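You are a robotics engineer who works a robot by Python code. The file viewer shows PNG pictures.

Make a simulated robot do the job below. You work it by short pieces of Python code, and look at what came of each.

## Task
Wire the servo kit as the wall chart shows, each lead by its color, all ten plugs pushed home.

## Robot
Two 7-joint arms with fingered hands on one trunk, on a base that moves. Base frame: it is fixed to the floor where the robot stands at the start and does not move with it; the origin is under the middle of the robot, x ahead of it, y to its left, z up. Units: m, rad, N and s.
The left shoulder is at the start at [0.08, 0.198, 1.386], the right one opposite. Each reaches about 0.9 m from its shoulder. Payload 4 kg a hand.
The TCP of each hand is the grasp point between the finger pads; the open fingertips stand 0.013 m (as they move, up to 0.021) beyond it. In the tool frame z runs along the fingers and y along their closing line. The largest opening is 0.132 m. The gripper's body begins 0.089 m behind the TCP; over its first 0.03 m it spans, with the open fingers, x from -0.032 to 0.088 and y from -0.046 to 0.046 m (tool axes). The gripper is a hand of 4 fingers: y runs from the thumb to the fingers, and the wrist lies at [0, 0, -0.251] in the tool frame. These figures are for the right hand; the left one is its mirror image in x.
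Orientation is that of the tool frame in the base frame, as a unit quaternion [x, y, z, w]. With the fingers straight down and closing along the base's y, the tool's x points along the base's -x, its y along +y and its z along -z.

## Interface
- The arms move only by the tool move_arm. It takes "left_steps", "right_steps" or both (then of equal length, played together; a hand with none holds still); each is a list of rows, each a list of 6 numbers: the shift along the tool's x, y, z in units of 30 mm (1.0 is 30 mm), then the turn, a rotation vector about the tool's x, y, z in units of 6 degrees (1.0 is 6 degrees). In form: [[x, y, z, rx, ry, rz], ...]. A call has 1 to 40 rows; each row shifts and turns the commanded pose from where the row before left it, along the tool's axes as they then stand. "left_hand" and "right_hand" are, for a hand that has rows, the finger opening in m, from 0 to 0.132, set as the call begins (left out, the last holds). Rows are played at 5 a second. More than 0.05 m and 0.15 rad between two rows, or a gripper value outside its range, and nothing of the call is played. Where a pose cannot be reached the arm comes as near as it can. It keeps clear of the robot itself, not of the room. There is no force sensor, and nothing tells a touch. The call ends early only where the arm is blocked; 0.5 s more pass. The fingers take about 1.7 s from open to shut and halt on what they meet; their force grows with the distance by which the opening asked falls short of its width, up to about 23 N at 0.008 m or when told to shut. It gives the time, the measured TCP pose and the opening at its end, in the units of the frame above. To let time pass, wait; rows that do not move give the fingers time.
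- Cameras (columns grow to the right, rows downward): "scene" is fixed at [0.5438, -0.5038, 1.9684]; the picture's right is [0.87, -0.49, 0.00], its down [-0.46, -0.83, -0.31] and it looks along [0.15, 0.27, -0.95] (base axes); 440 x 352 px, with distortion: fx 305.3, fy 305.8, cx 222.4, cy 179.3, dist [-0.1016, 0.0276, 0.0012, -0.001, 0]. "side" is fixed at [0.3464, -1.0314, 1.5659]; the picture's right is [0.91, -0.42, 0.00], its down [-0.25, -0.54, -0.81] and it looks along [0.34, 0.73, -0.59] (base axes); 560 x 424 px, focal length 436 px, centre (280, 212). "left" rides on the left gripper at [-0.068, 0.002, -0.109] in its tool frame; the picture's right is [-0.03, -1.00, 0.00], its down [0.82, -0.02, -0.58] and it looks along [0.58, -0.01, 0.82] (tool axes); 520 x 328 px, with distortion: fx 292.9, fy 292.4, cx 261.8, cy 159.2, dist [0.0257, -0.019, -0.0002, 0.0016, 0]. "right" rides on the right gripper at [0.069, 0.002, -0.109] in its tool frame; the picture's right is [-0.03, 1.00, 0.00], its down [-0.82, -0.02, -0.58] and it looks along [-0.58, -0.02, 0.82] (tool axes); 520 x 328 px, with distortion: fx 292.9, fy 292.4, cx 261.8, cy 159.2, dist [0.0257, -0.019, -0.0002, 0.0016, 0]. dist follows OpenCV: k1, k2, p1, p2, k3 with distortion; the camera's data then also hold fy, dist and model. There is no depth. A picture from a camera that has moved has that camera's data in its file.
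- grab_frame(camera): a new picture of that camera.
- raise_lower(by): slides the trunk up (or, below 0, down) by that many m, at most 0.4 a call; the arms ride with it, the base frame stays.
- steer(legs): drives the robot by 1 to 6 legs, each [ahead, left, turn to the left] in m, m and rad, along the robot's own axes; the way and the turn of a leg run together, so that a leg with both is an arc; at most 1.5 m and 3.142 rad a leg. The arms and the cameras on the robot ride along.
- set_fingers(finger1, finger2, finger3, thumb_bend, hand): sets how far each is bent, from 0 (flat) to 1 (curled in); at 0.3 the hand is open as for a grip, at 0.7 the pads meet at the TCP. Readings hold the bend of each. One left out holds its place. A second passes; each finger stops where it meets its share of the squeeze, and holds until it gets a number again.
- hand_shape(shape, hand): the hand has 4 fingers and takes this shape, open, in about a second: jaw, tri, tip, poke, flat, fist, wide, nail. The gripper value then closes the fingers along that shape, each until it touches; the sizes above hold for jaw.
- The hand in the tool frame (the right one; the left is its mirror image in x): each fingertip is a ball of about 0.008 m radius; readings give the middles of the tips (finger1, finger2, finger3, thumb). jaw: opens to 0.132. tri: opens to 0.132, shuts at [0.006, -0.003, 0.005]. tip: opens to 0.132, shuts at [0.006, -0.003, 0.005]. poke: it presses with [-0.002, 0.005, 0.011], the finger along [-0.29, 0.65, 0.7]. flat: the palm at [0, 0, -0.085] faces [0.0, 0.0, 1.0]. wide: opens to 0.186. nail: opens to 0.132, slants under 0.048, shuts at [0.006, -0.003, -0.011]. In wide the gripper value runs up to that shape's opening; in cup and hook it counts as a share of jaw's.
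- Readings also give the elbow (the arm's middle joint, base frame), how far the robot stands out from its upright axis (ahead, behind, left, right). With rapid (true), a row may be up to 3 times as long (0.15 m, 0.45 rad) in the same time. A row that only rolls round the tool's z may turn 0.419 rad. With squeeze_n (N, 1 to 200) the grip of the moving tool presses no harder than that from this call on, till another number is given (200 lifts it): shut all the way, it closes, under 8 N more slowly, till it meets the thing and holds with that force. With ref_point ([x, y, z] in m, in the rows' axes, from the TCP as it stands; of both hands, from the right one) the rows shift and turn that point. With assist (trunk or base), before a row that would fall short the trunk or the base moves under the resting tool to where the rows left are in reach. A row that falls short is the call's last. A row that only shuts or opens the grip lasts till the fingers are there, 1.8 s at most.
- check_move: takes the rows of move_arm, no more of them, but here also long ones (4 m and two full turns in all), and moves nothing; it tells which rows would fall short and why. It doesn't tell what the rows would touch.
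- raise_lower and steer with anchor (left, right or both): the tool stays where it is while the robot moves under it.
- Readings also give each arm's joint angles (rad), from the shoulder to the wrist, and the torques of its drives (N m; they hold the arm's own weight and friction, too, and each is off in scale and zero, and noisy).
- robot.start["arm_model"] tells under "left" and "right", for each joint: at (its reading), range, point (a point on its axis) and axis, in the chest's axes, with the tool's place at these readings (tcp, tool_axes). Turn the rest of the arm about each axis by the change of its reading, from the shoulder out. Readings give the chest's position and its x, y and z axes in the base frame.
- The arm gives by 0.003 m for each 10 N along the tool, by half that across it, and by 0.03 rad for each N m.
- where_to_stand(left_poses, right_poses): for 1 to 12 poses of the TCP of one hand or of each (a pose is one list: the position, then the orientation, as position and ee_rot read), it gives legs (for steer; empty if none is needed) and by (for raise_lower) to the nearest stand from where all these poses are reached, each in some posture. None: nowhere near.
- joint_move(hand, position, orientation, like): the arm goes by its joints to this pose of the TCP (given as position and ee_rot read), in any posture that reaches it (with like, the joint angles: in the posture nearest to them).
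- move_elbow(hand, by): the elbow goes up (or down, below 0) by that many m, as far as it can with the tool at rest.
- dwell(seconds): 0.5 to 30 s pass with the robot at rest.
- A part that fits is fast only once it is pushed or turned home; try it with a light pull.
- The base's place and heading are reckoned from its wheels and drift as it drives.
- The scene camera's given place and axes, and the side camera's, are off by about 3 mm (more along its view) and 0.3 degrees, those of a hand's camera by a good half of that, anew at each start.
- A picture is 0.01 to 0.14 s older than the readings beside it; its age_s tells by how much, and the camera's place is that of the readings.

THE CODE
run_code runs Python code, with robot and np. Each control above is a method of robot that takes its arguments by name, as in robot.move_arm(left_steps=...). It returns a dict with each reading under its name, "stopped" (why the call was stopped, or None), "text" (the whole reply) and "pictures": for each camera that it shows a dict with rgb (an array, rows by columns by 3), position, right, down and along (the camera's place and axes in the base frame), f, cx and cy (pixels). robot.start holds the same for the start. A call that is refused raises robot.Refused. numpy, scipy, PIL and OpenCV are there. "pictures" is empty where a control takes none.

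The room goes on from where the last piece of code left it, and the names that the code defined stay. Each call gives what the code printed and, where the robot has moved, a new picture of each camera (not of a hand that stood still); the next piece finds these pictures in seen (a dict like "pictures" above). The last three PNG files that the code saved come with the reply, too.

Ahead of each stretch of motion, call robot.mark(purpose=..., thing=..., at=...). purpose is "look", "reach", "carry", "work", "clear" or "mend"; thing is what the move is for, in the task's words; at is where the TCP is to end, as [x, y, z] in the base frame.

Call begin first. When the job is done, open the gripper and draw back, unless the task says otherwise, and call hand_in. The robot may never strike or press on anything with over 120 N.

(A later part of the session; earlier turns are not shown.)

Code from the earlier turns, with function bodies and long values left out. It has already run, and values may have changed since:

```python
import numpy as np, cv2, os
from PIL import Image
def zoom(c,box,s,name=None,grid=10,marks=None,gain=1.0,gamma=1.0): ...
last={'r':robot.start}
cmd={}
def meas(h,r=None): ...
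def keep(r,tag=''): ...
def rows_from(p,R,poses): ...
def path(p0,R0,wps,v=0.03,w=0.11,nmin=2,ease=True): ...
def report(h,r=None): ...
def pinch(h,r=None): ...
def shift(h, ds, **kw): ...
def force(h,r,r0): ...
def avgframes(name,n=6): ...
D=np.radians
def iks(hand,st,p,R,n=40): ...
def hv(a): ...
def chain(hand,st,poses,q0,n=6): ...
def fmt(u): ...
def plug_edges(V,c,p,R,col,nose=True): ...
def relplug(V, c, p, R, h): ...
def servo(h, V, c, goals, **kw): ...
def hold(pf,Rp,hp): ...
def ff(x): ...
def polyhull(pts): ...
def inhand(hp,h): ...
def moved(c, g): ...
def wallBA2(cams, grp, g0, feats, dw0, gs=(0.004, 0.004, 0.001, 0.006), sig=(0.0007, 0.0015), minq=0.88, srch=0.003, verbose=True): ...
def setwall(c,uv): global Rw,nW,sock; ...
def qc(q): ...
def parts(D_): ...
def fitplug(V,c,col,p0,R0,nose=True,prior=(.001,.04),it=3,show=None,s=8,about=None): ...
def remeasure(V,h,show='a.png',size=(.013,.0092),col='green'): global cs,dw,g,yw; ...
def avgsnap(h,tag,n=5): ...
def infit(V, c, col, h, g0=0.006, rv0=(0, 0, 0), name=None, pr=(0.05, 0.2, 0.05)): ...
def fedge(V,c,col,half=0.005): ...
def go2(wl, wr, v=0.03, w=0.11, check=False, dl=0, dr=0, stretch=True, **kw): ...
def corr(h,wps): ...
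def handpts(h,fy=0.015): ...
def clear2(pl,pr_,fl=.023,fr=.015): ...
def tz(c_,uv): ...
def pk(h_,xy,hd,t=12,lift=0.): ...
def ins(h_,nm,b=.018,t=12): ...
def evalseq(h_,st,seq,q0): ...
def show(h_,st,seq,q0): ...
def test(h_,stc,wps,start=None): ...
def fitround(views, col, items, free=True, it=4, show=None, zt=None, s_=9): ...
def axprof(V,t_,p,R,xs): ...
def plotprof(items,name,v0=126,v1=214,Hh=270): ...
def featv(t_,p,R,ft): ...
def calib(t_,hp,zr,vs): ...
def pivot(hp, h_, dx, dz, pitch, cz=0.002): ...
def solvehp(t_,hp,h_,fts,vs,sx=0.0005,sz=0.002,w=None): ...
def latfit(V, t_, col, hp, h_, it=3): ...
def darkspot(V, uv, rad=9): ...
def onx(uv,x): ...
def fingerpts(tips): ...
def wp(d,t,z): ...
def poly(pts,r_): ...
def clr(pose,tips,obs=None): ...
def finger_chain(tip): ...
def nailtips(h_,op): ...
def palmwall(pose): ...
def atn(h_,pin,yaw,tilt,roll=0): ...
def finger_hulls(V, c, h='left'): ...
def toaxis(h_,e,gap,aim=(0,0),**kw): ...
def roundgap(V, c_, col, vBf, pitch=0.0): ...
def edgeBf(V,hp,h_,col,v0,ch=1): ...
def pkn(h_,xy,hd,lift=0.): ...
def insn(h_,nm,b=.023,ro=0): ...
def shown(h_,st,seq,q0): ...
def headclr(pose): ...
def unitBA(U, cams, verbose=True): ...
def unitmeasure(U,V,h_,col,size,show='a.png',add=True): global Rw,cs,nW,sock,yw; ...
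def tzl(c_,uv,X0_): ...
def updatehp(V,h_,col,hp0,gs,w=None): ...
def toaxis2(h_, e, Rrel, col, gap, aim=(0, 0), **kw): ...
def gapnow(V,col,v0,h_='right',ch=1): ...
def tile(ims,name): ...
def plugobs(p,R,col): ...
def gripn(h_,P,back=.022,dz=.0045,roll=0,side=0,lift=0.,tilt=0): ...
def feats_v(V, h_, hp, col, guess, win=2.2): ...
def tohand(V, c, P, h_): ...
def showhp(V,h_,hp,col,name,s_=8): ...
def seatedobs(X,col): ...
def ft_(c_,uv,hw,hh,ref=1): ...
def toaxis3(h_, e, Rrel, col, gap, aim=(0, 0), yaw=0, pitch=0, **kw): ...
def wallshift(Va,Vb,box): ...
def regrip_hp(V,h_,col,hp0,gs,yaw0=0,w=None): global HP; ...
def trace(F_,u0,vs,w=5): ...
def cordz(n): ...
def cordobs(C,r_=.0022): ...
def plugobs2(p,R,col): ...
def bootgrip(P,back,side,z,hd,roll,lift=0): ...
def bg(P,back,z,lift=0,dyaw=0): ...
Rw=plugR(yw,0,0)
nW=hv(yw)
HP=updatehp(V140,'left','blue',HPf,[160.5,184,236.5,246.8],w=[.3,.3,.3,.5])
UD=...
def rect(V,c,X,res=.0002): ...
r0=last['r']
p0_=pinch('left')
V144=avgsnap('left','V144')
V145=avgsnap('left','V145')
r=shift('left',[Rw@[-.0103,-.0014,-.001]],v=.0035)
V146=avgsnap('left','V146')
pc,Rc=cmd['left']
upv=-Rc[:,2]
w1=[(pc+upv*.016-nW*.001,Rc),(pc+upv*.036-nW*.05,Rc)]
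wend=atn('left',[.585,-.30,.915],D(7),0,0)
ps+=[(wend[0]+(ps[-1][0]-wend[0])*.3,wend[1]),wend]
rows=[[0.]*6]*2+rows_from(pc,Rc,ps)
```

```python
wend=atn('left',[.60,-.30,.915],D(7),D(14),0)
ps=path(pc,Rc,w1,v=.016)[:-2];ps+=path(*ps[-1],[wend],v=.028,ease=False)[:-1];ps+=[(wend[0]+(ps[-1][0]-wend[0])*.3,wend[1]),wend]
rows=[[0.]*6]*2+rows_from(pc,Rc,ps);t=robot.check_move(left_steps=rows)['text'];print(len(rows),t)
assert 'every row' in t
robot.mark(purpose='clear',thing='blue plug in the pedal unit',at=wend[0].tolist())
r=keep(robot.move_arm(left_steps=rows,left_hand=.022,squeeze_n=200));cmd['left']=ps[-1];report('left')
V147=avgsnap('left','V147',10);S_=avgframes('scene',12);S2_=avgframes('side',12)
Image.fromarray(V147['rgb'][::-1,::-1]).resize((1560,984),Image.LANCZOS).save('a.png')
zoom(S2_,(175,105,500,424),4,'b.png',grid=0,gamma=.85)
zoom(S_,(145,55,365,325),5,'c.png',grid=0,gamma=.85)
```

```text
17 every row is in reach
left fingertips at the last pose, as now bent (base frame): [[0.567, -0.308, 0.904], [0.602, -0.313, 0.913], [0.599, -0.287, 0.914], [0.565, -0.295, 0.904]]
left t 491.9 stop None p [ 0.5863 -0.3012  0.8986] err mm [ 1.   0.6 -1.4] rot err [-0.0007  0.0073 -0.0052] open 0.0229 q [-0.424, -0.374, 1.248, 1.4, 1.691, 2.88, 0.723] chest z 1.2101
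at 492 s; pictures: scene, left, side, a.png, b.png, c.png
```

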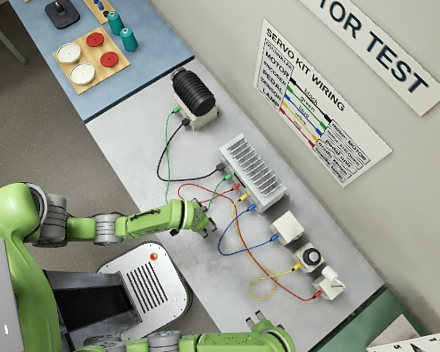

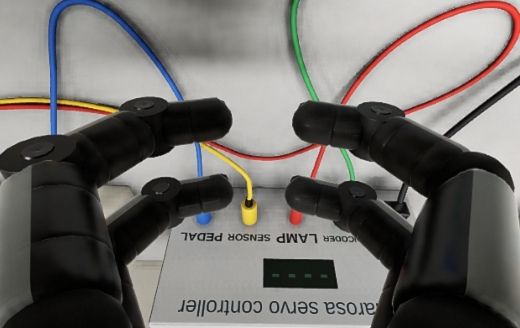

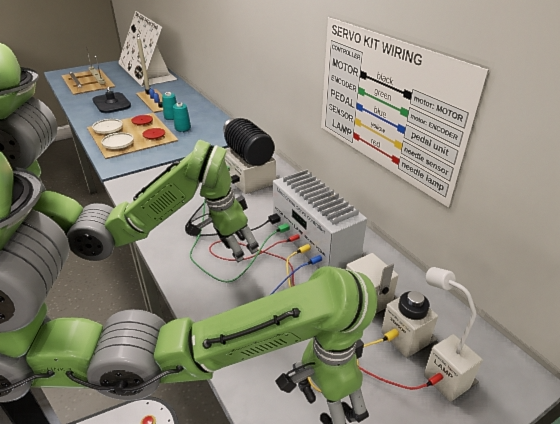

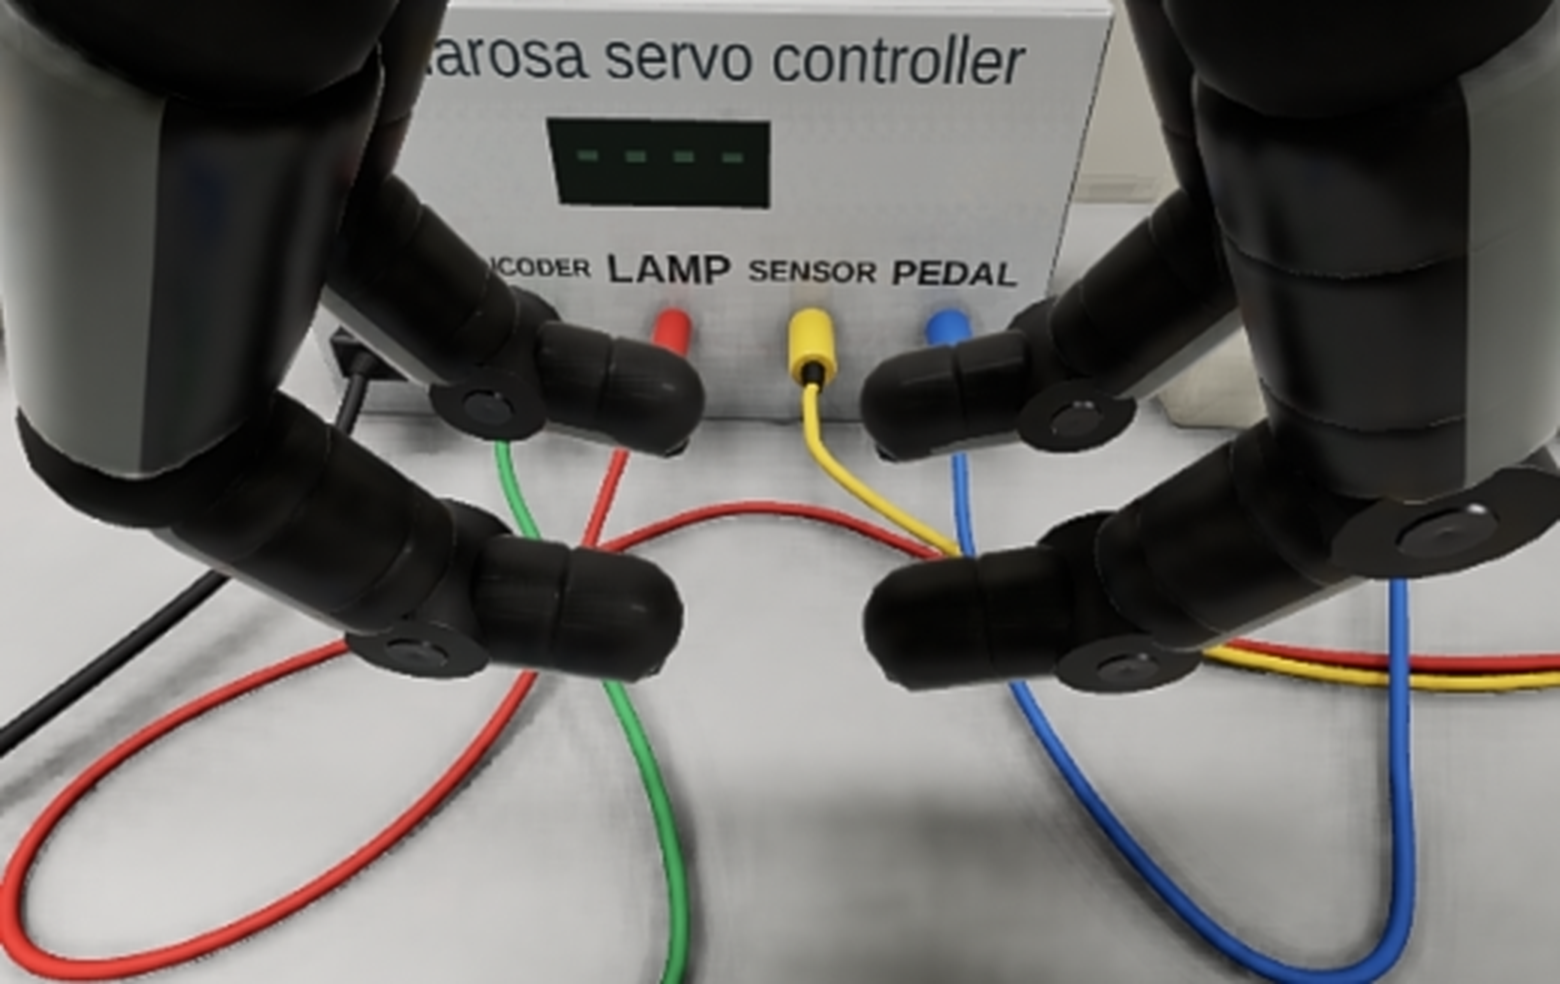

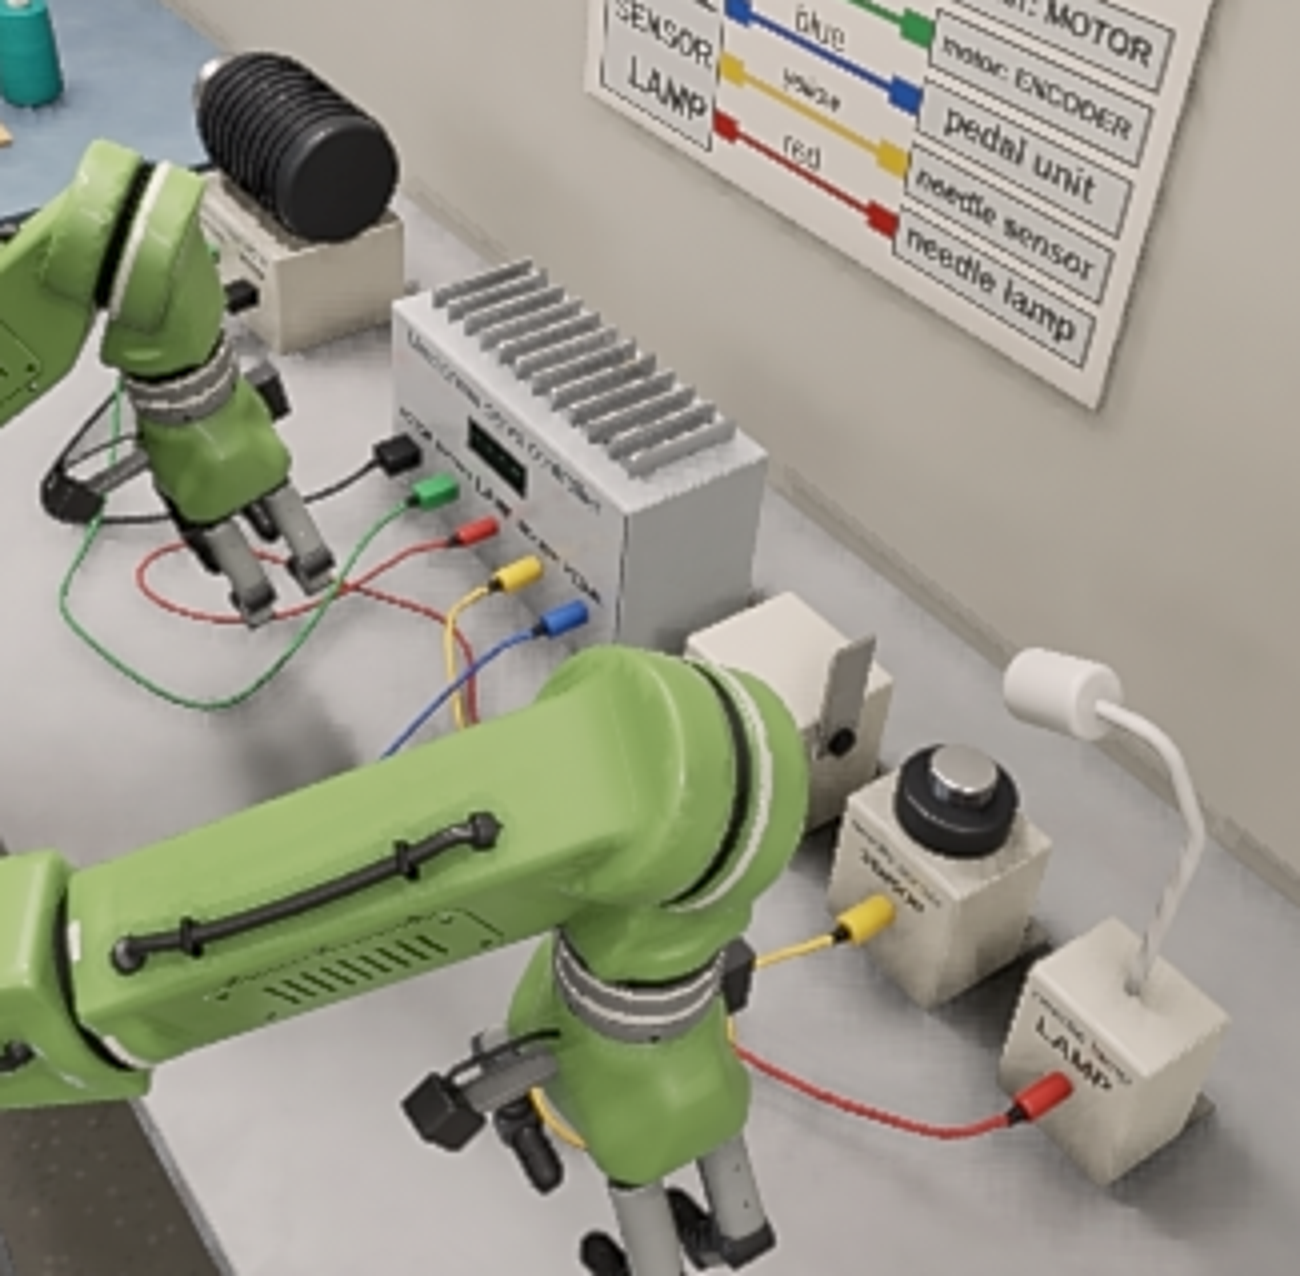

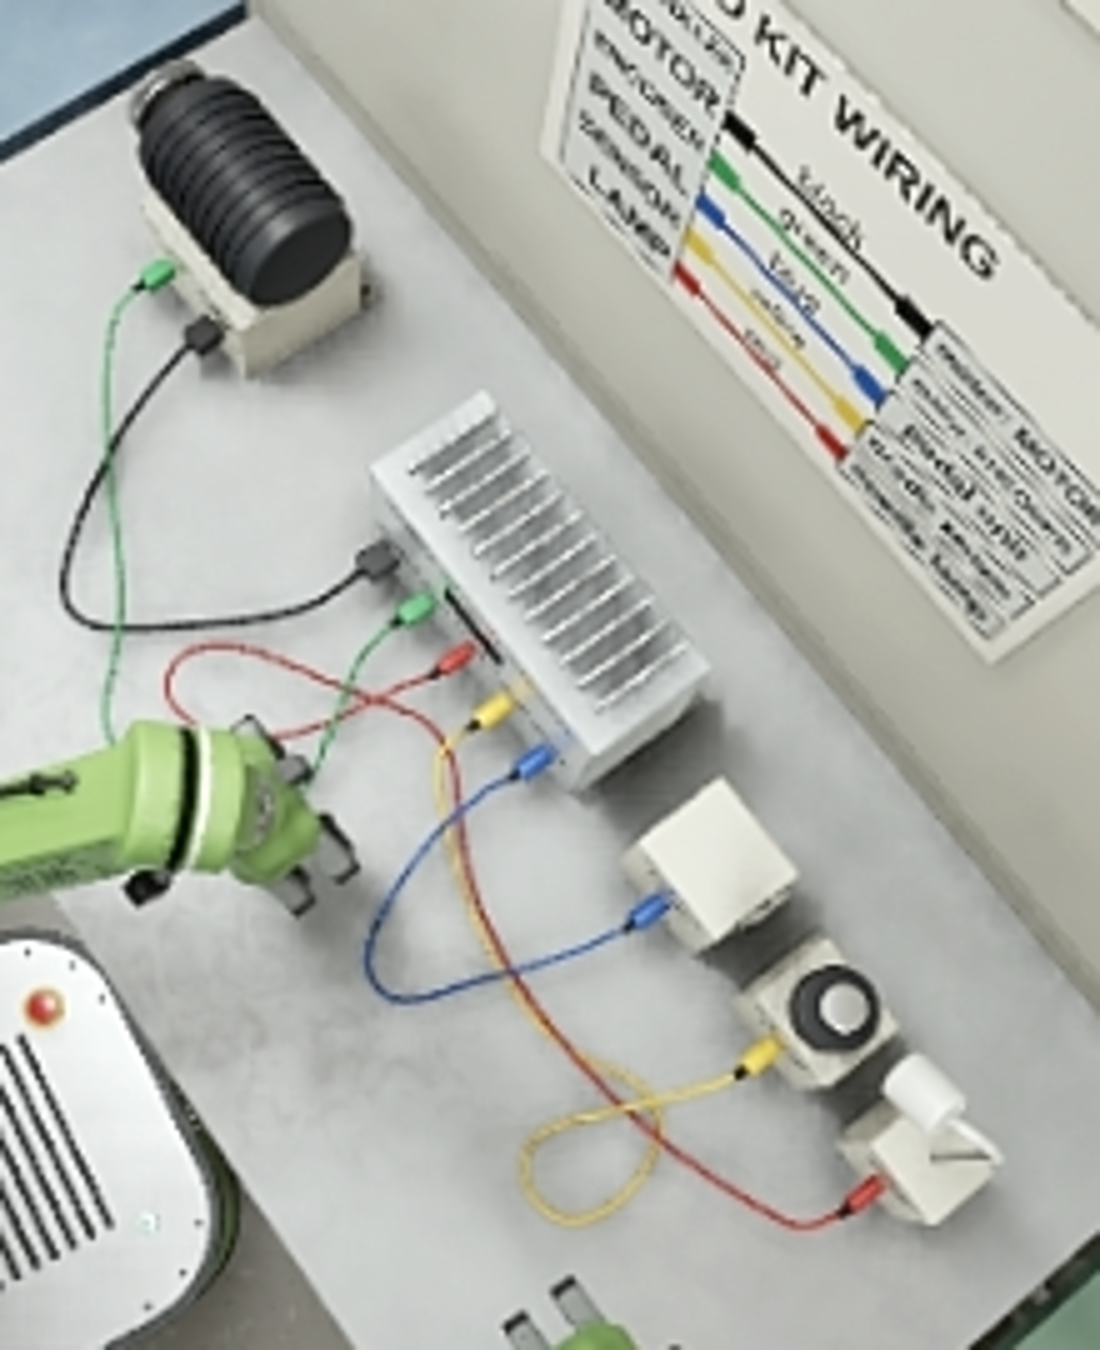

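```python
tile([zoom(S2_,(262,205,332,275),9,None,grid=0,gamma=.8),zoom(S2_,(375,322,455,392),9,None,grid=0,gamma=.8)],'a.png')
tile([zoom(S_,(165,100,200,135),14,None,grid=0,gamma=.8),zoom(S_,(210,158,265,215),9,None,grid=0,gamma=.8),zoom(S_,(262,225,297,260),14,None,grid=0,gamma=.8)],'b.png')
s0=robot.start['pictures']
im=Image.new('RGB',(1760,704+0))
im.paste(Image.fromarray(s0['scene']['rgb']).resize((880,704),Image.LANCZOS),(0,0));im.paste(Image.fromarray(S_['rgb']).resize((880,704),Image.LANCZOS),(880,0));im.save('c.png')
print(last['r']['left_opening'],last['r']['right_opening'],pinch('left'),pinch('right'))
```

```text
0.0229 0.0226 [ 0.6011 -0.2995  0.9135] [ 0.6007 -0.7171  0.9036]
at 492 s; pictures: a.png, b.png, c.png
```

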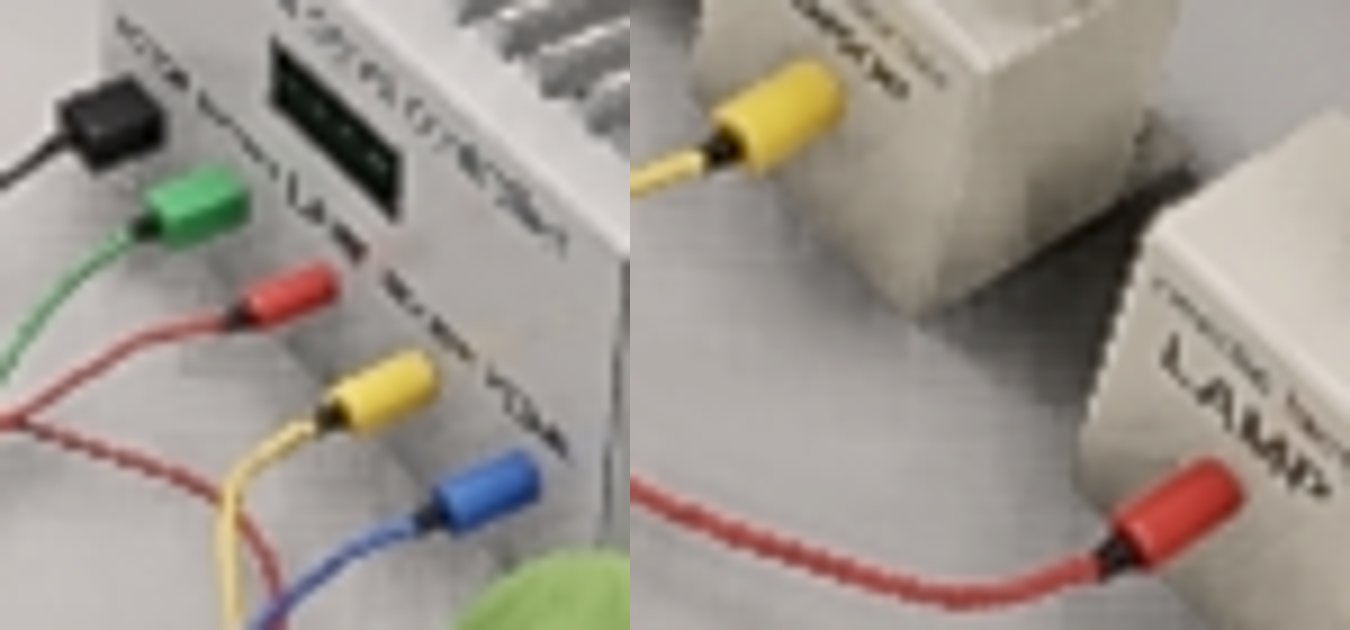

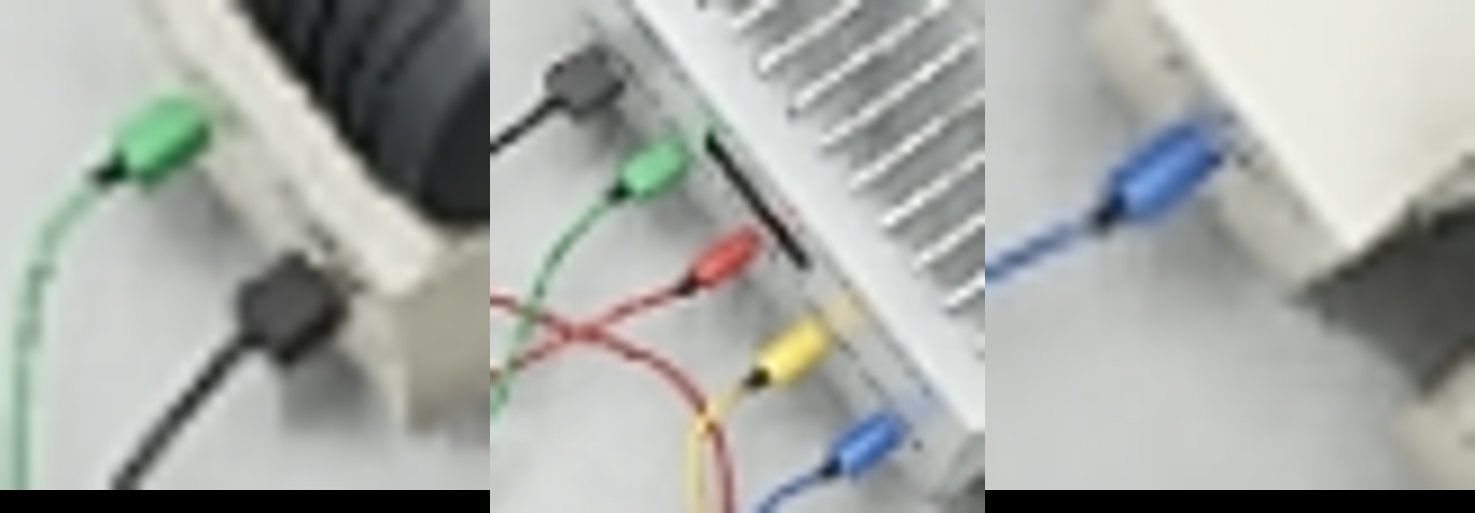

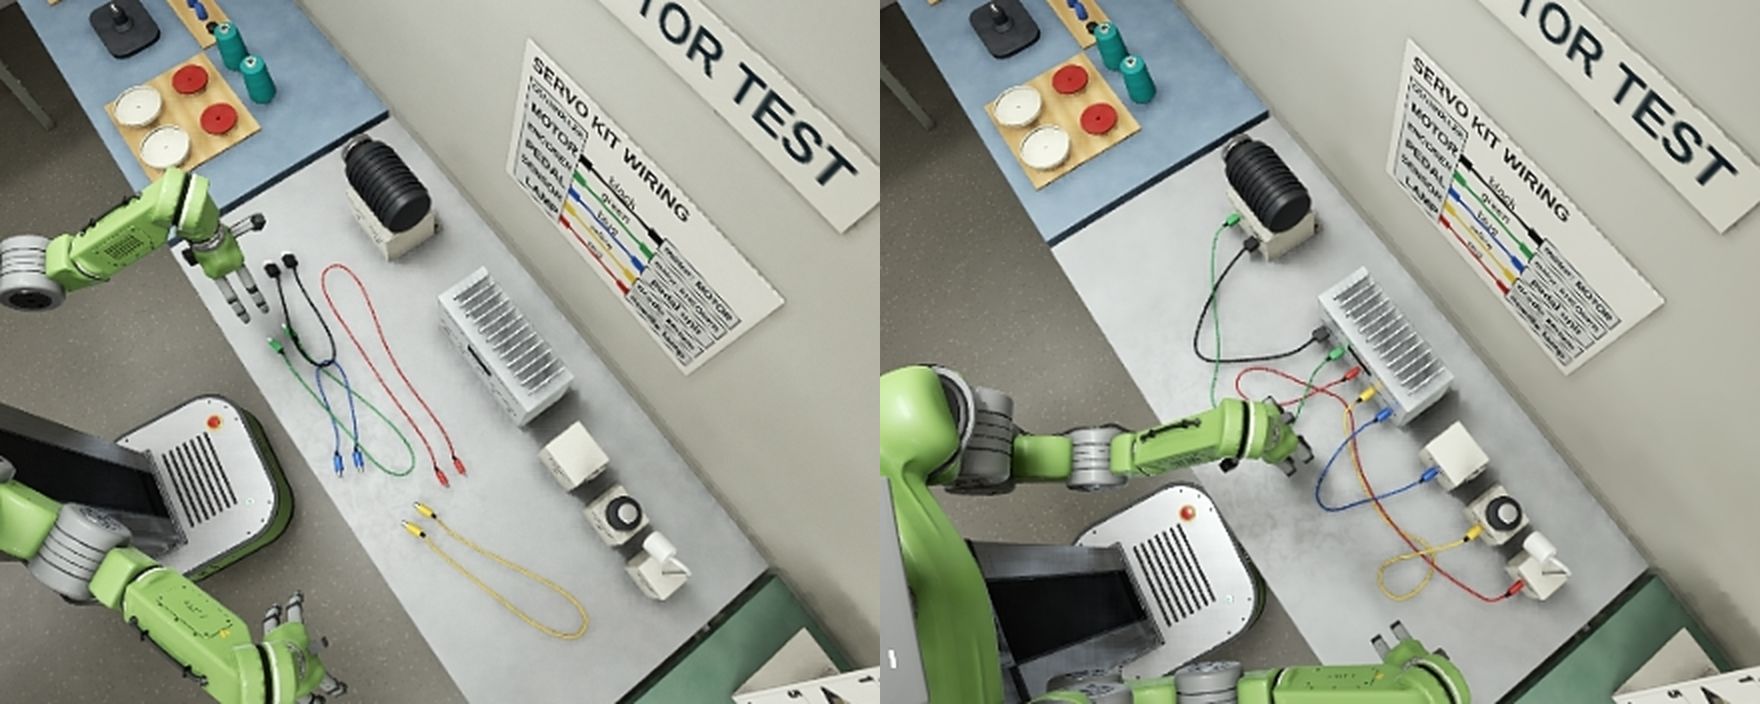

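Request:
hand_in()

```text
Handed in.
```

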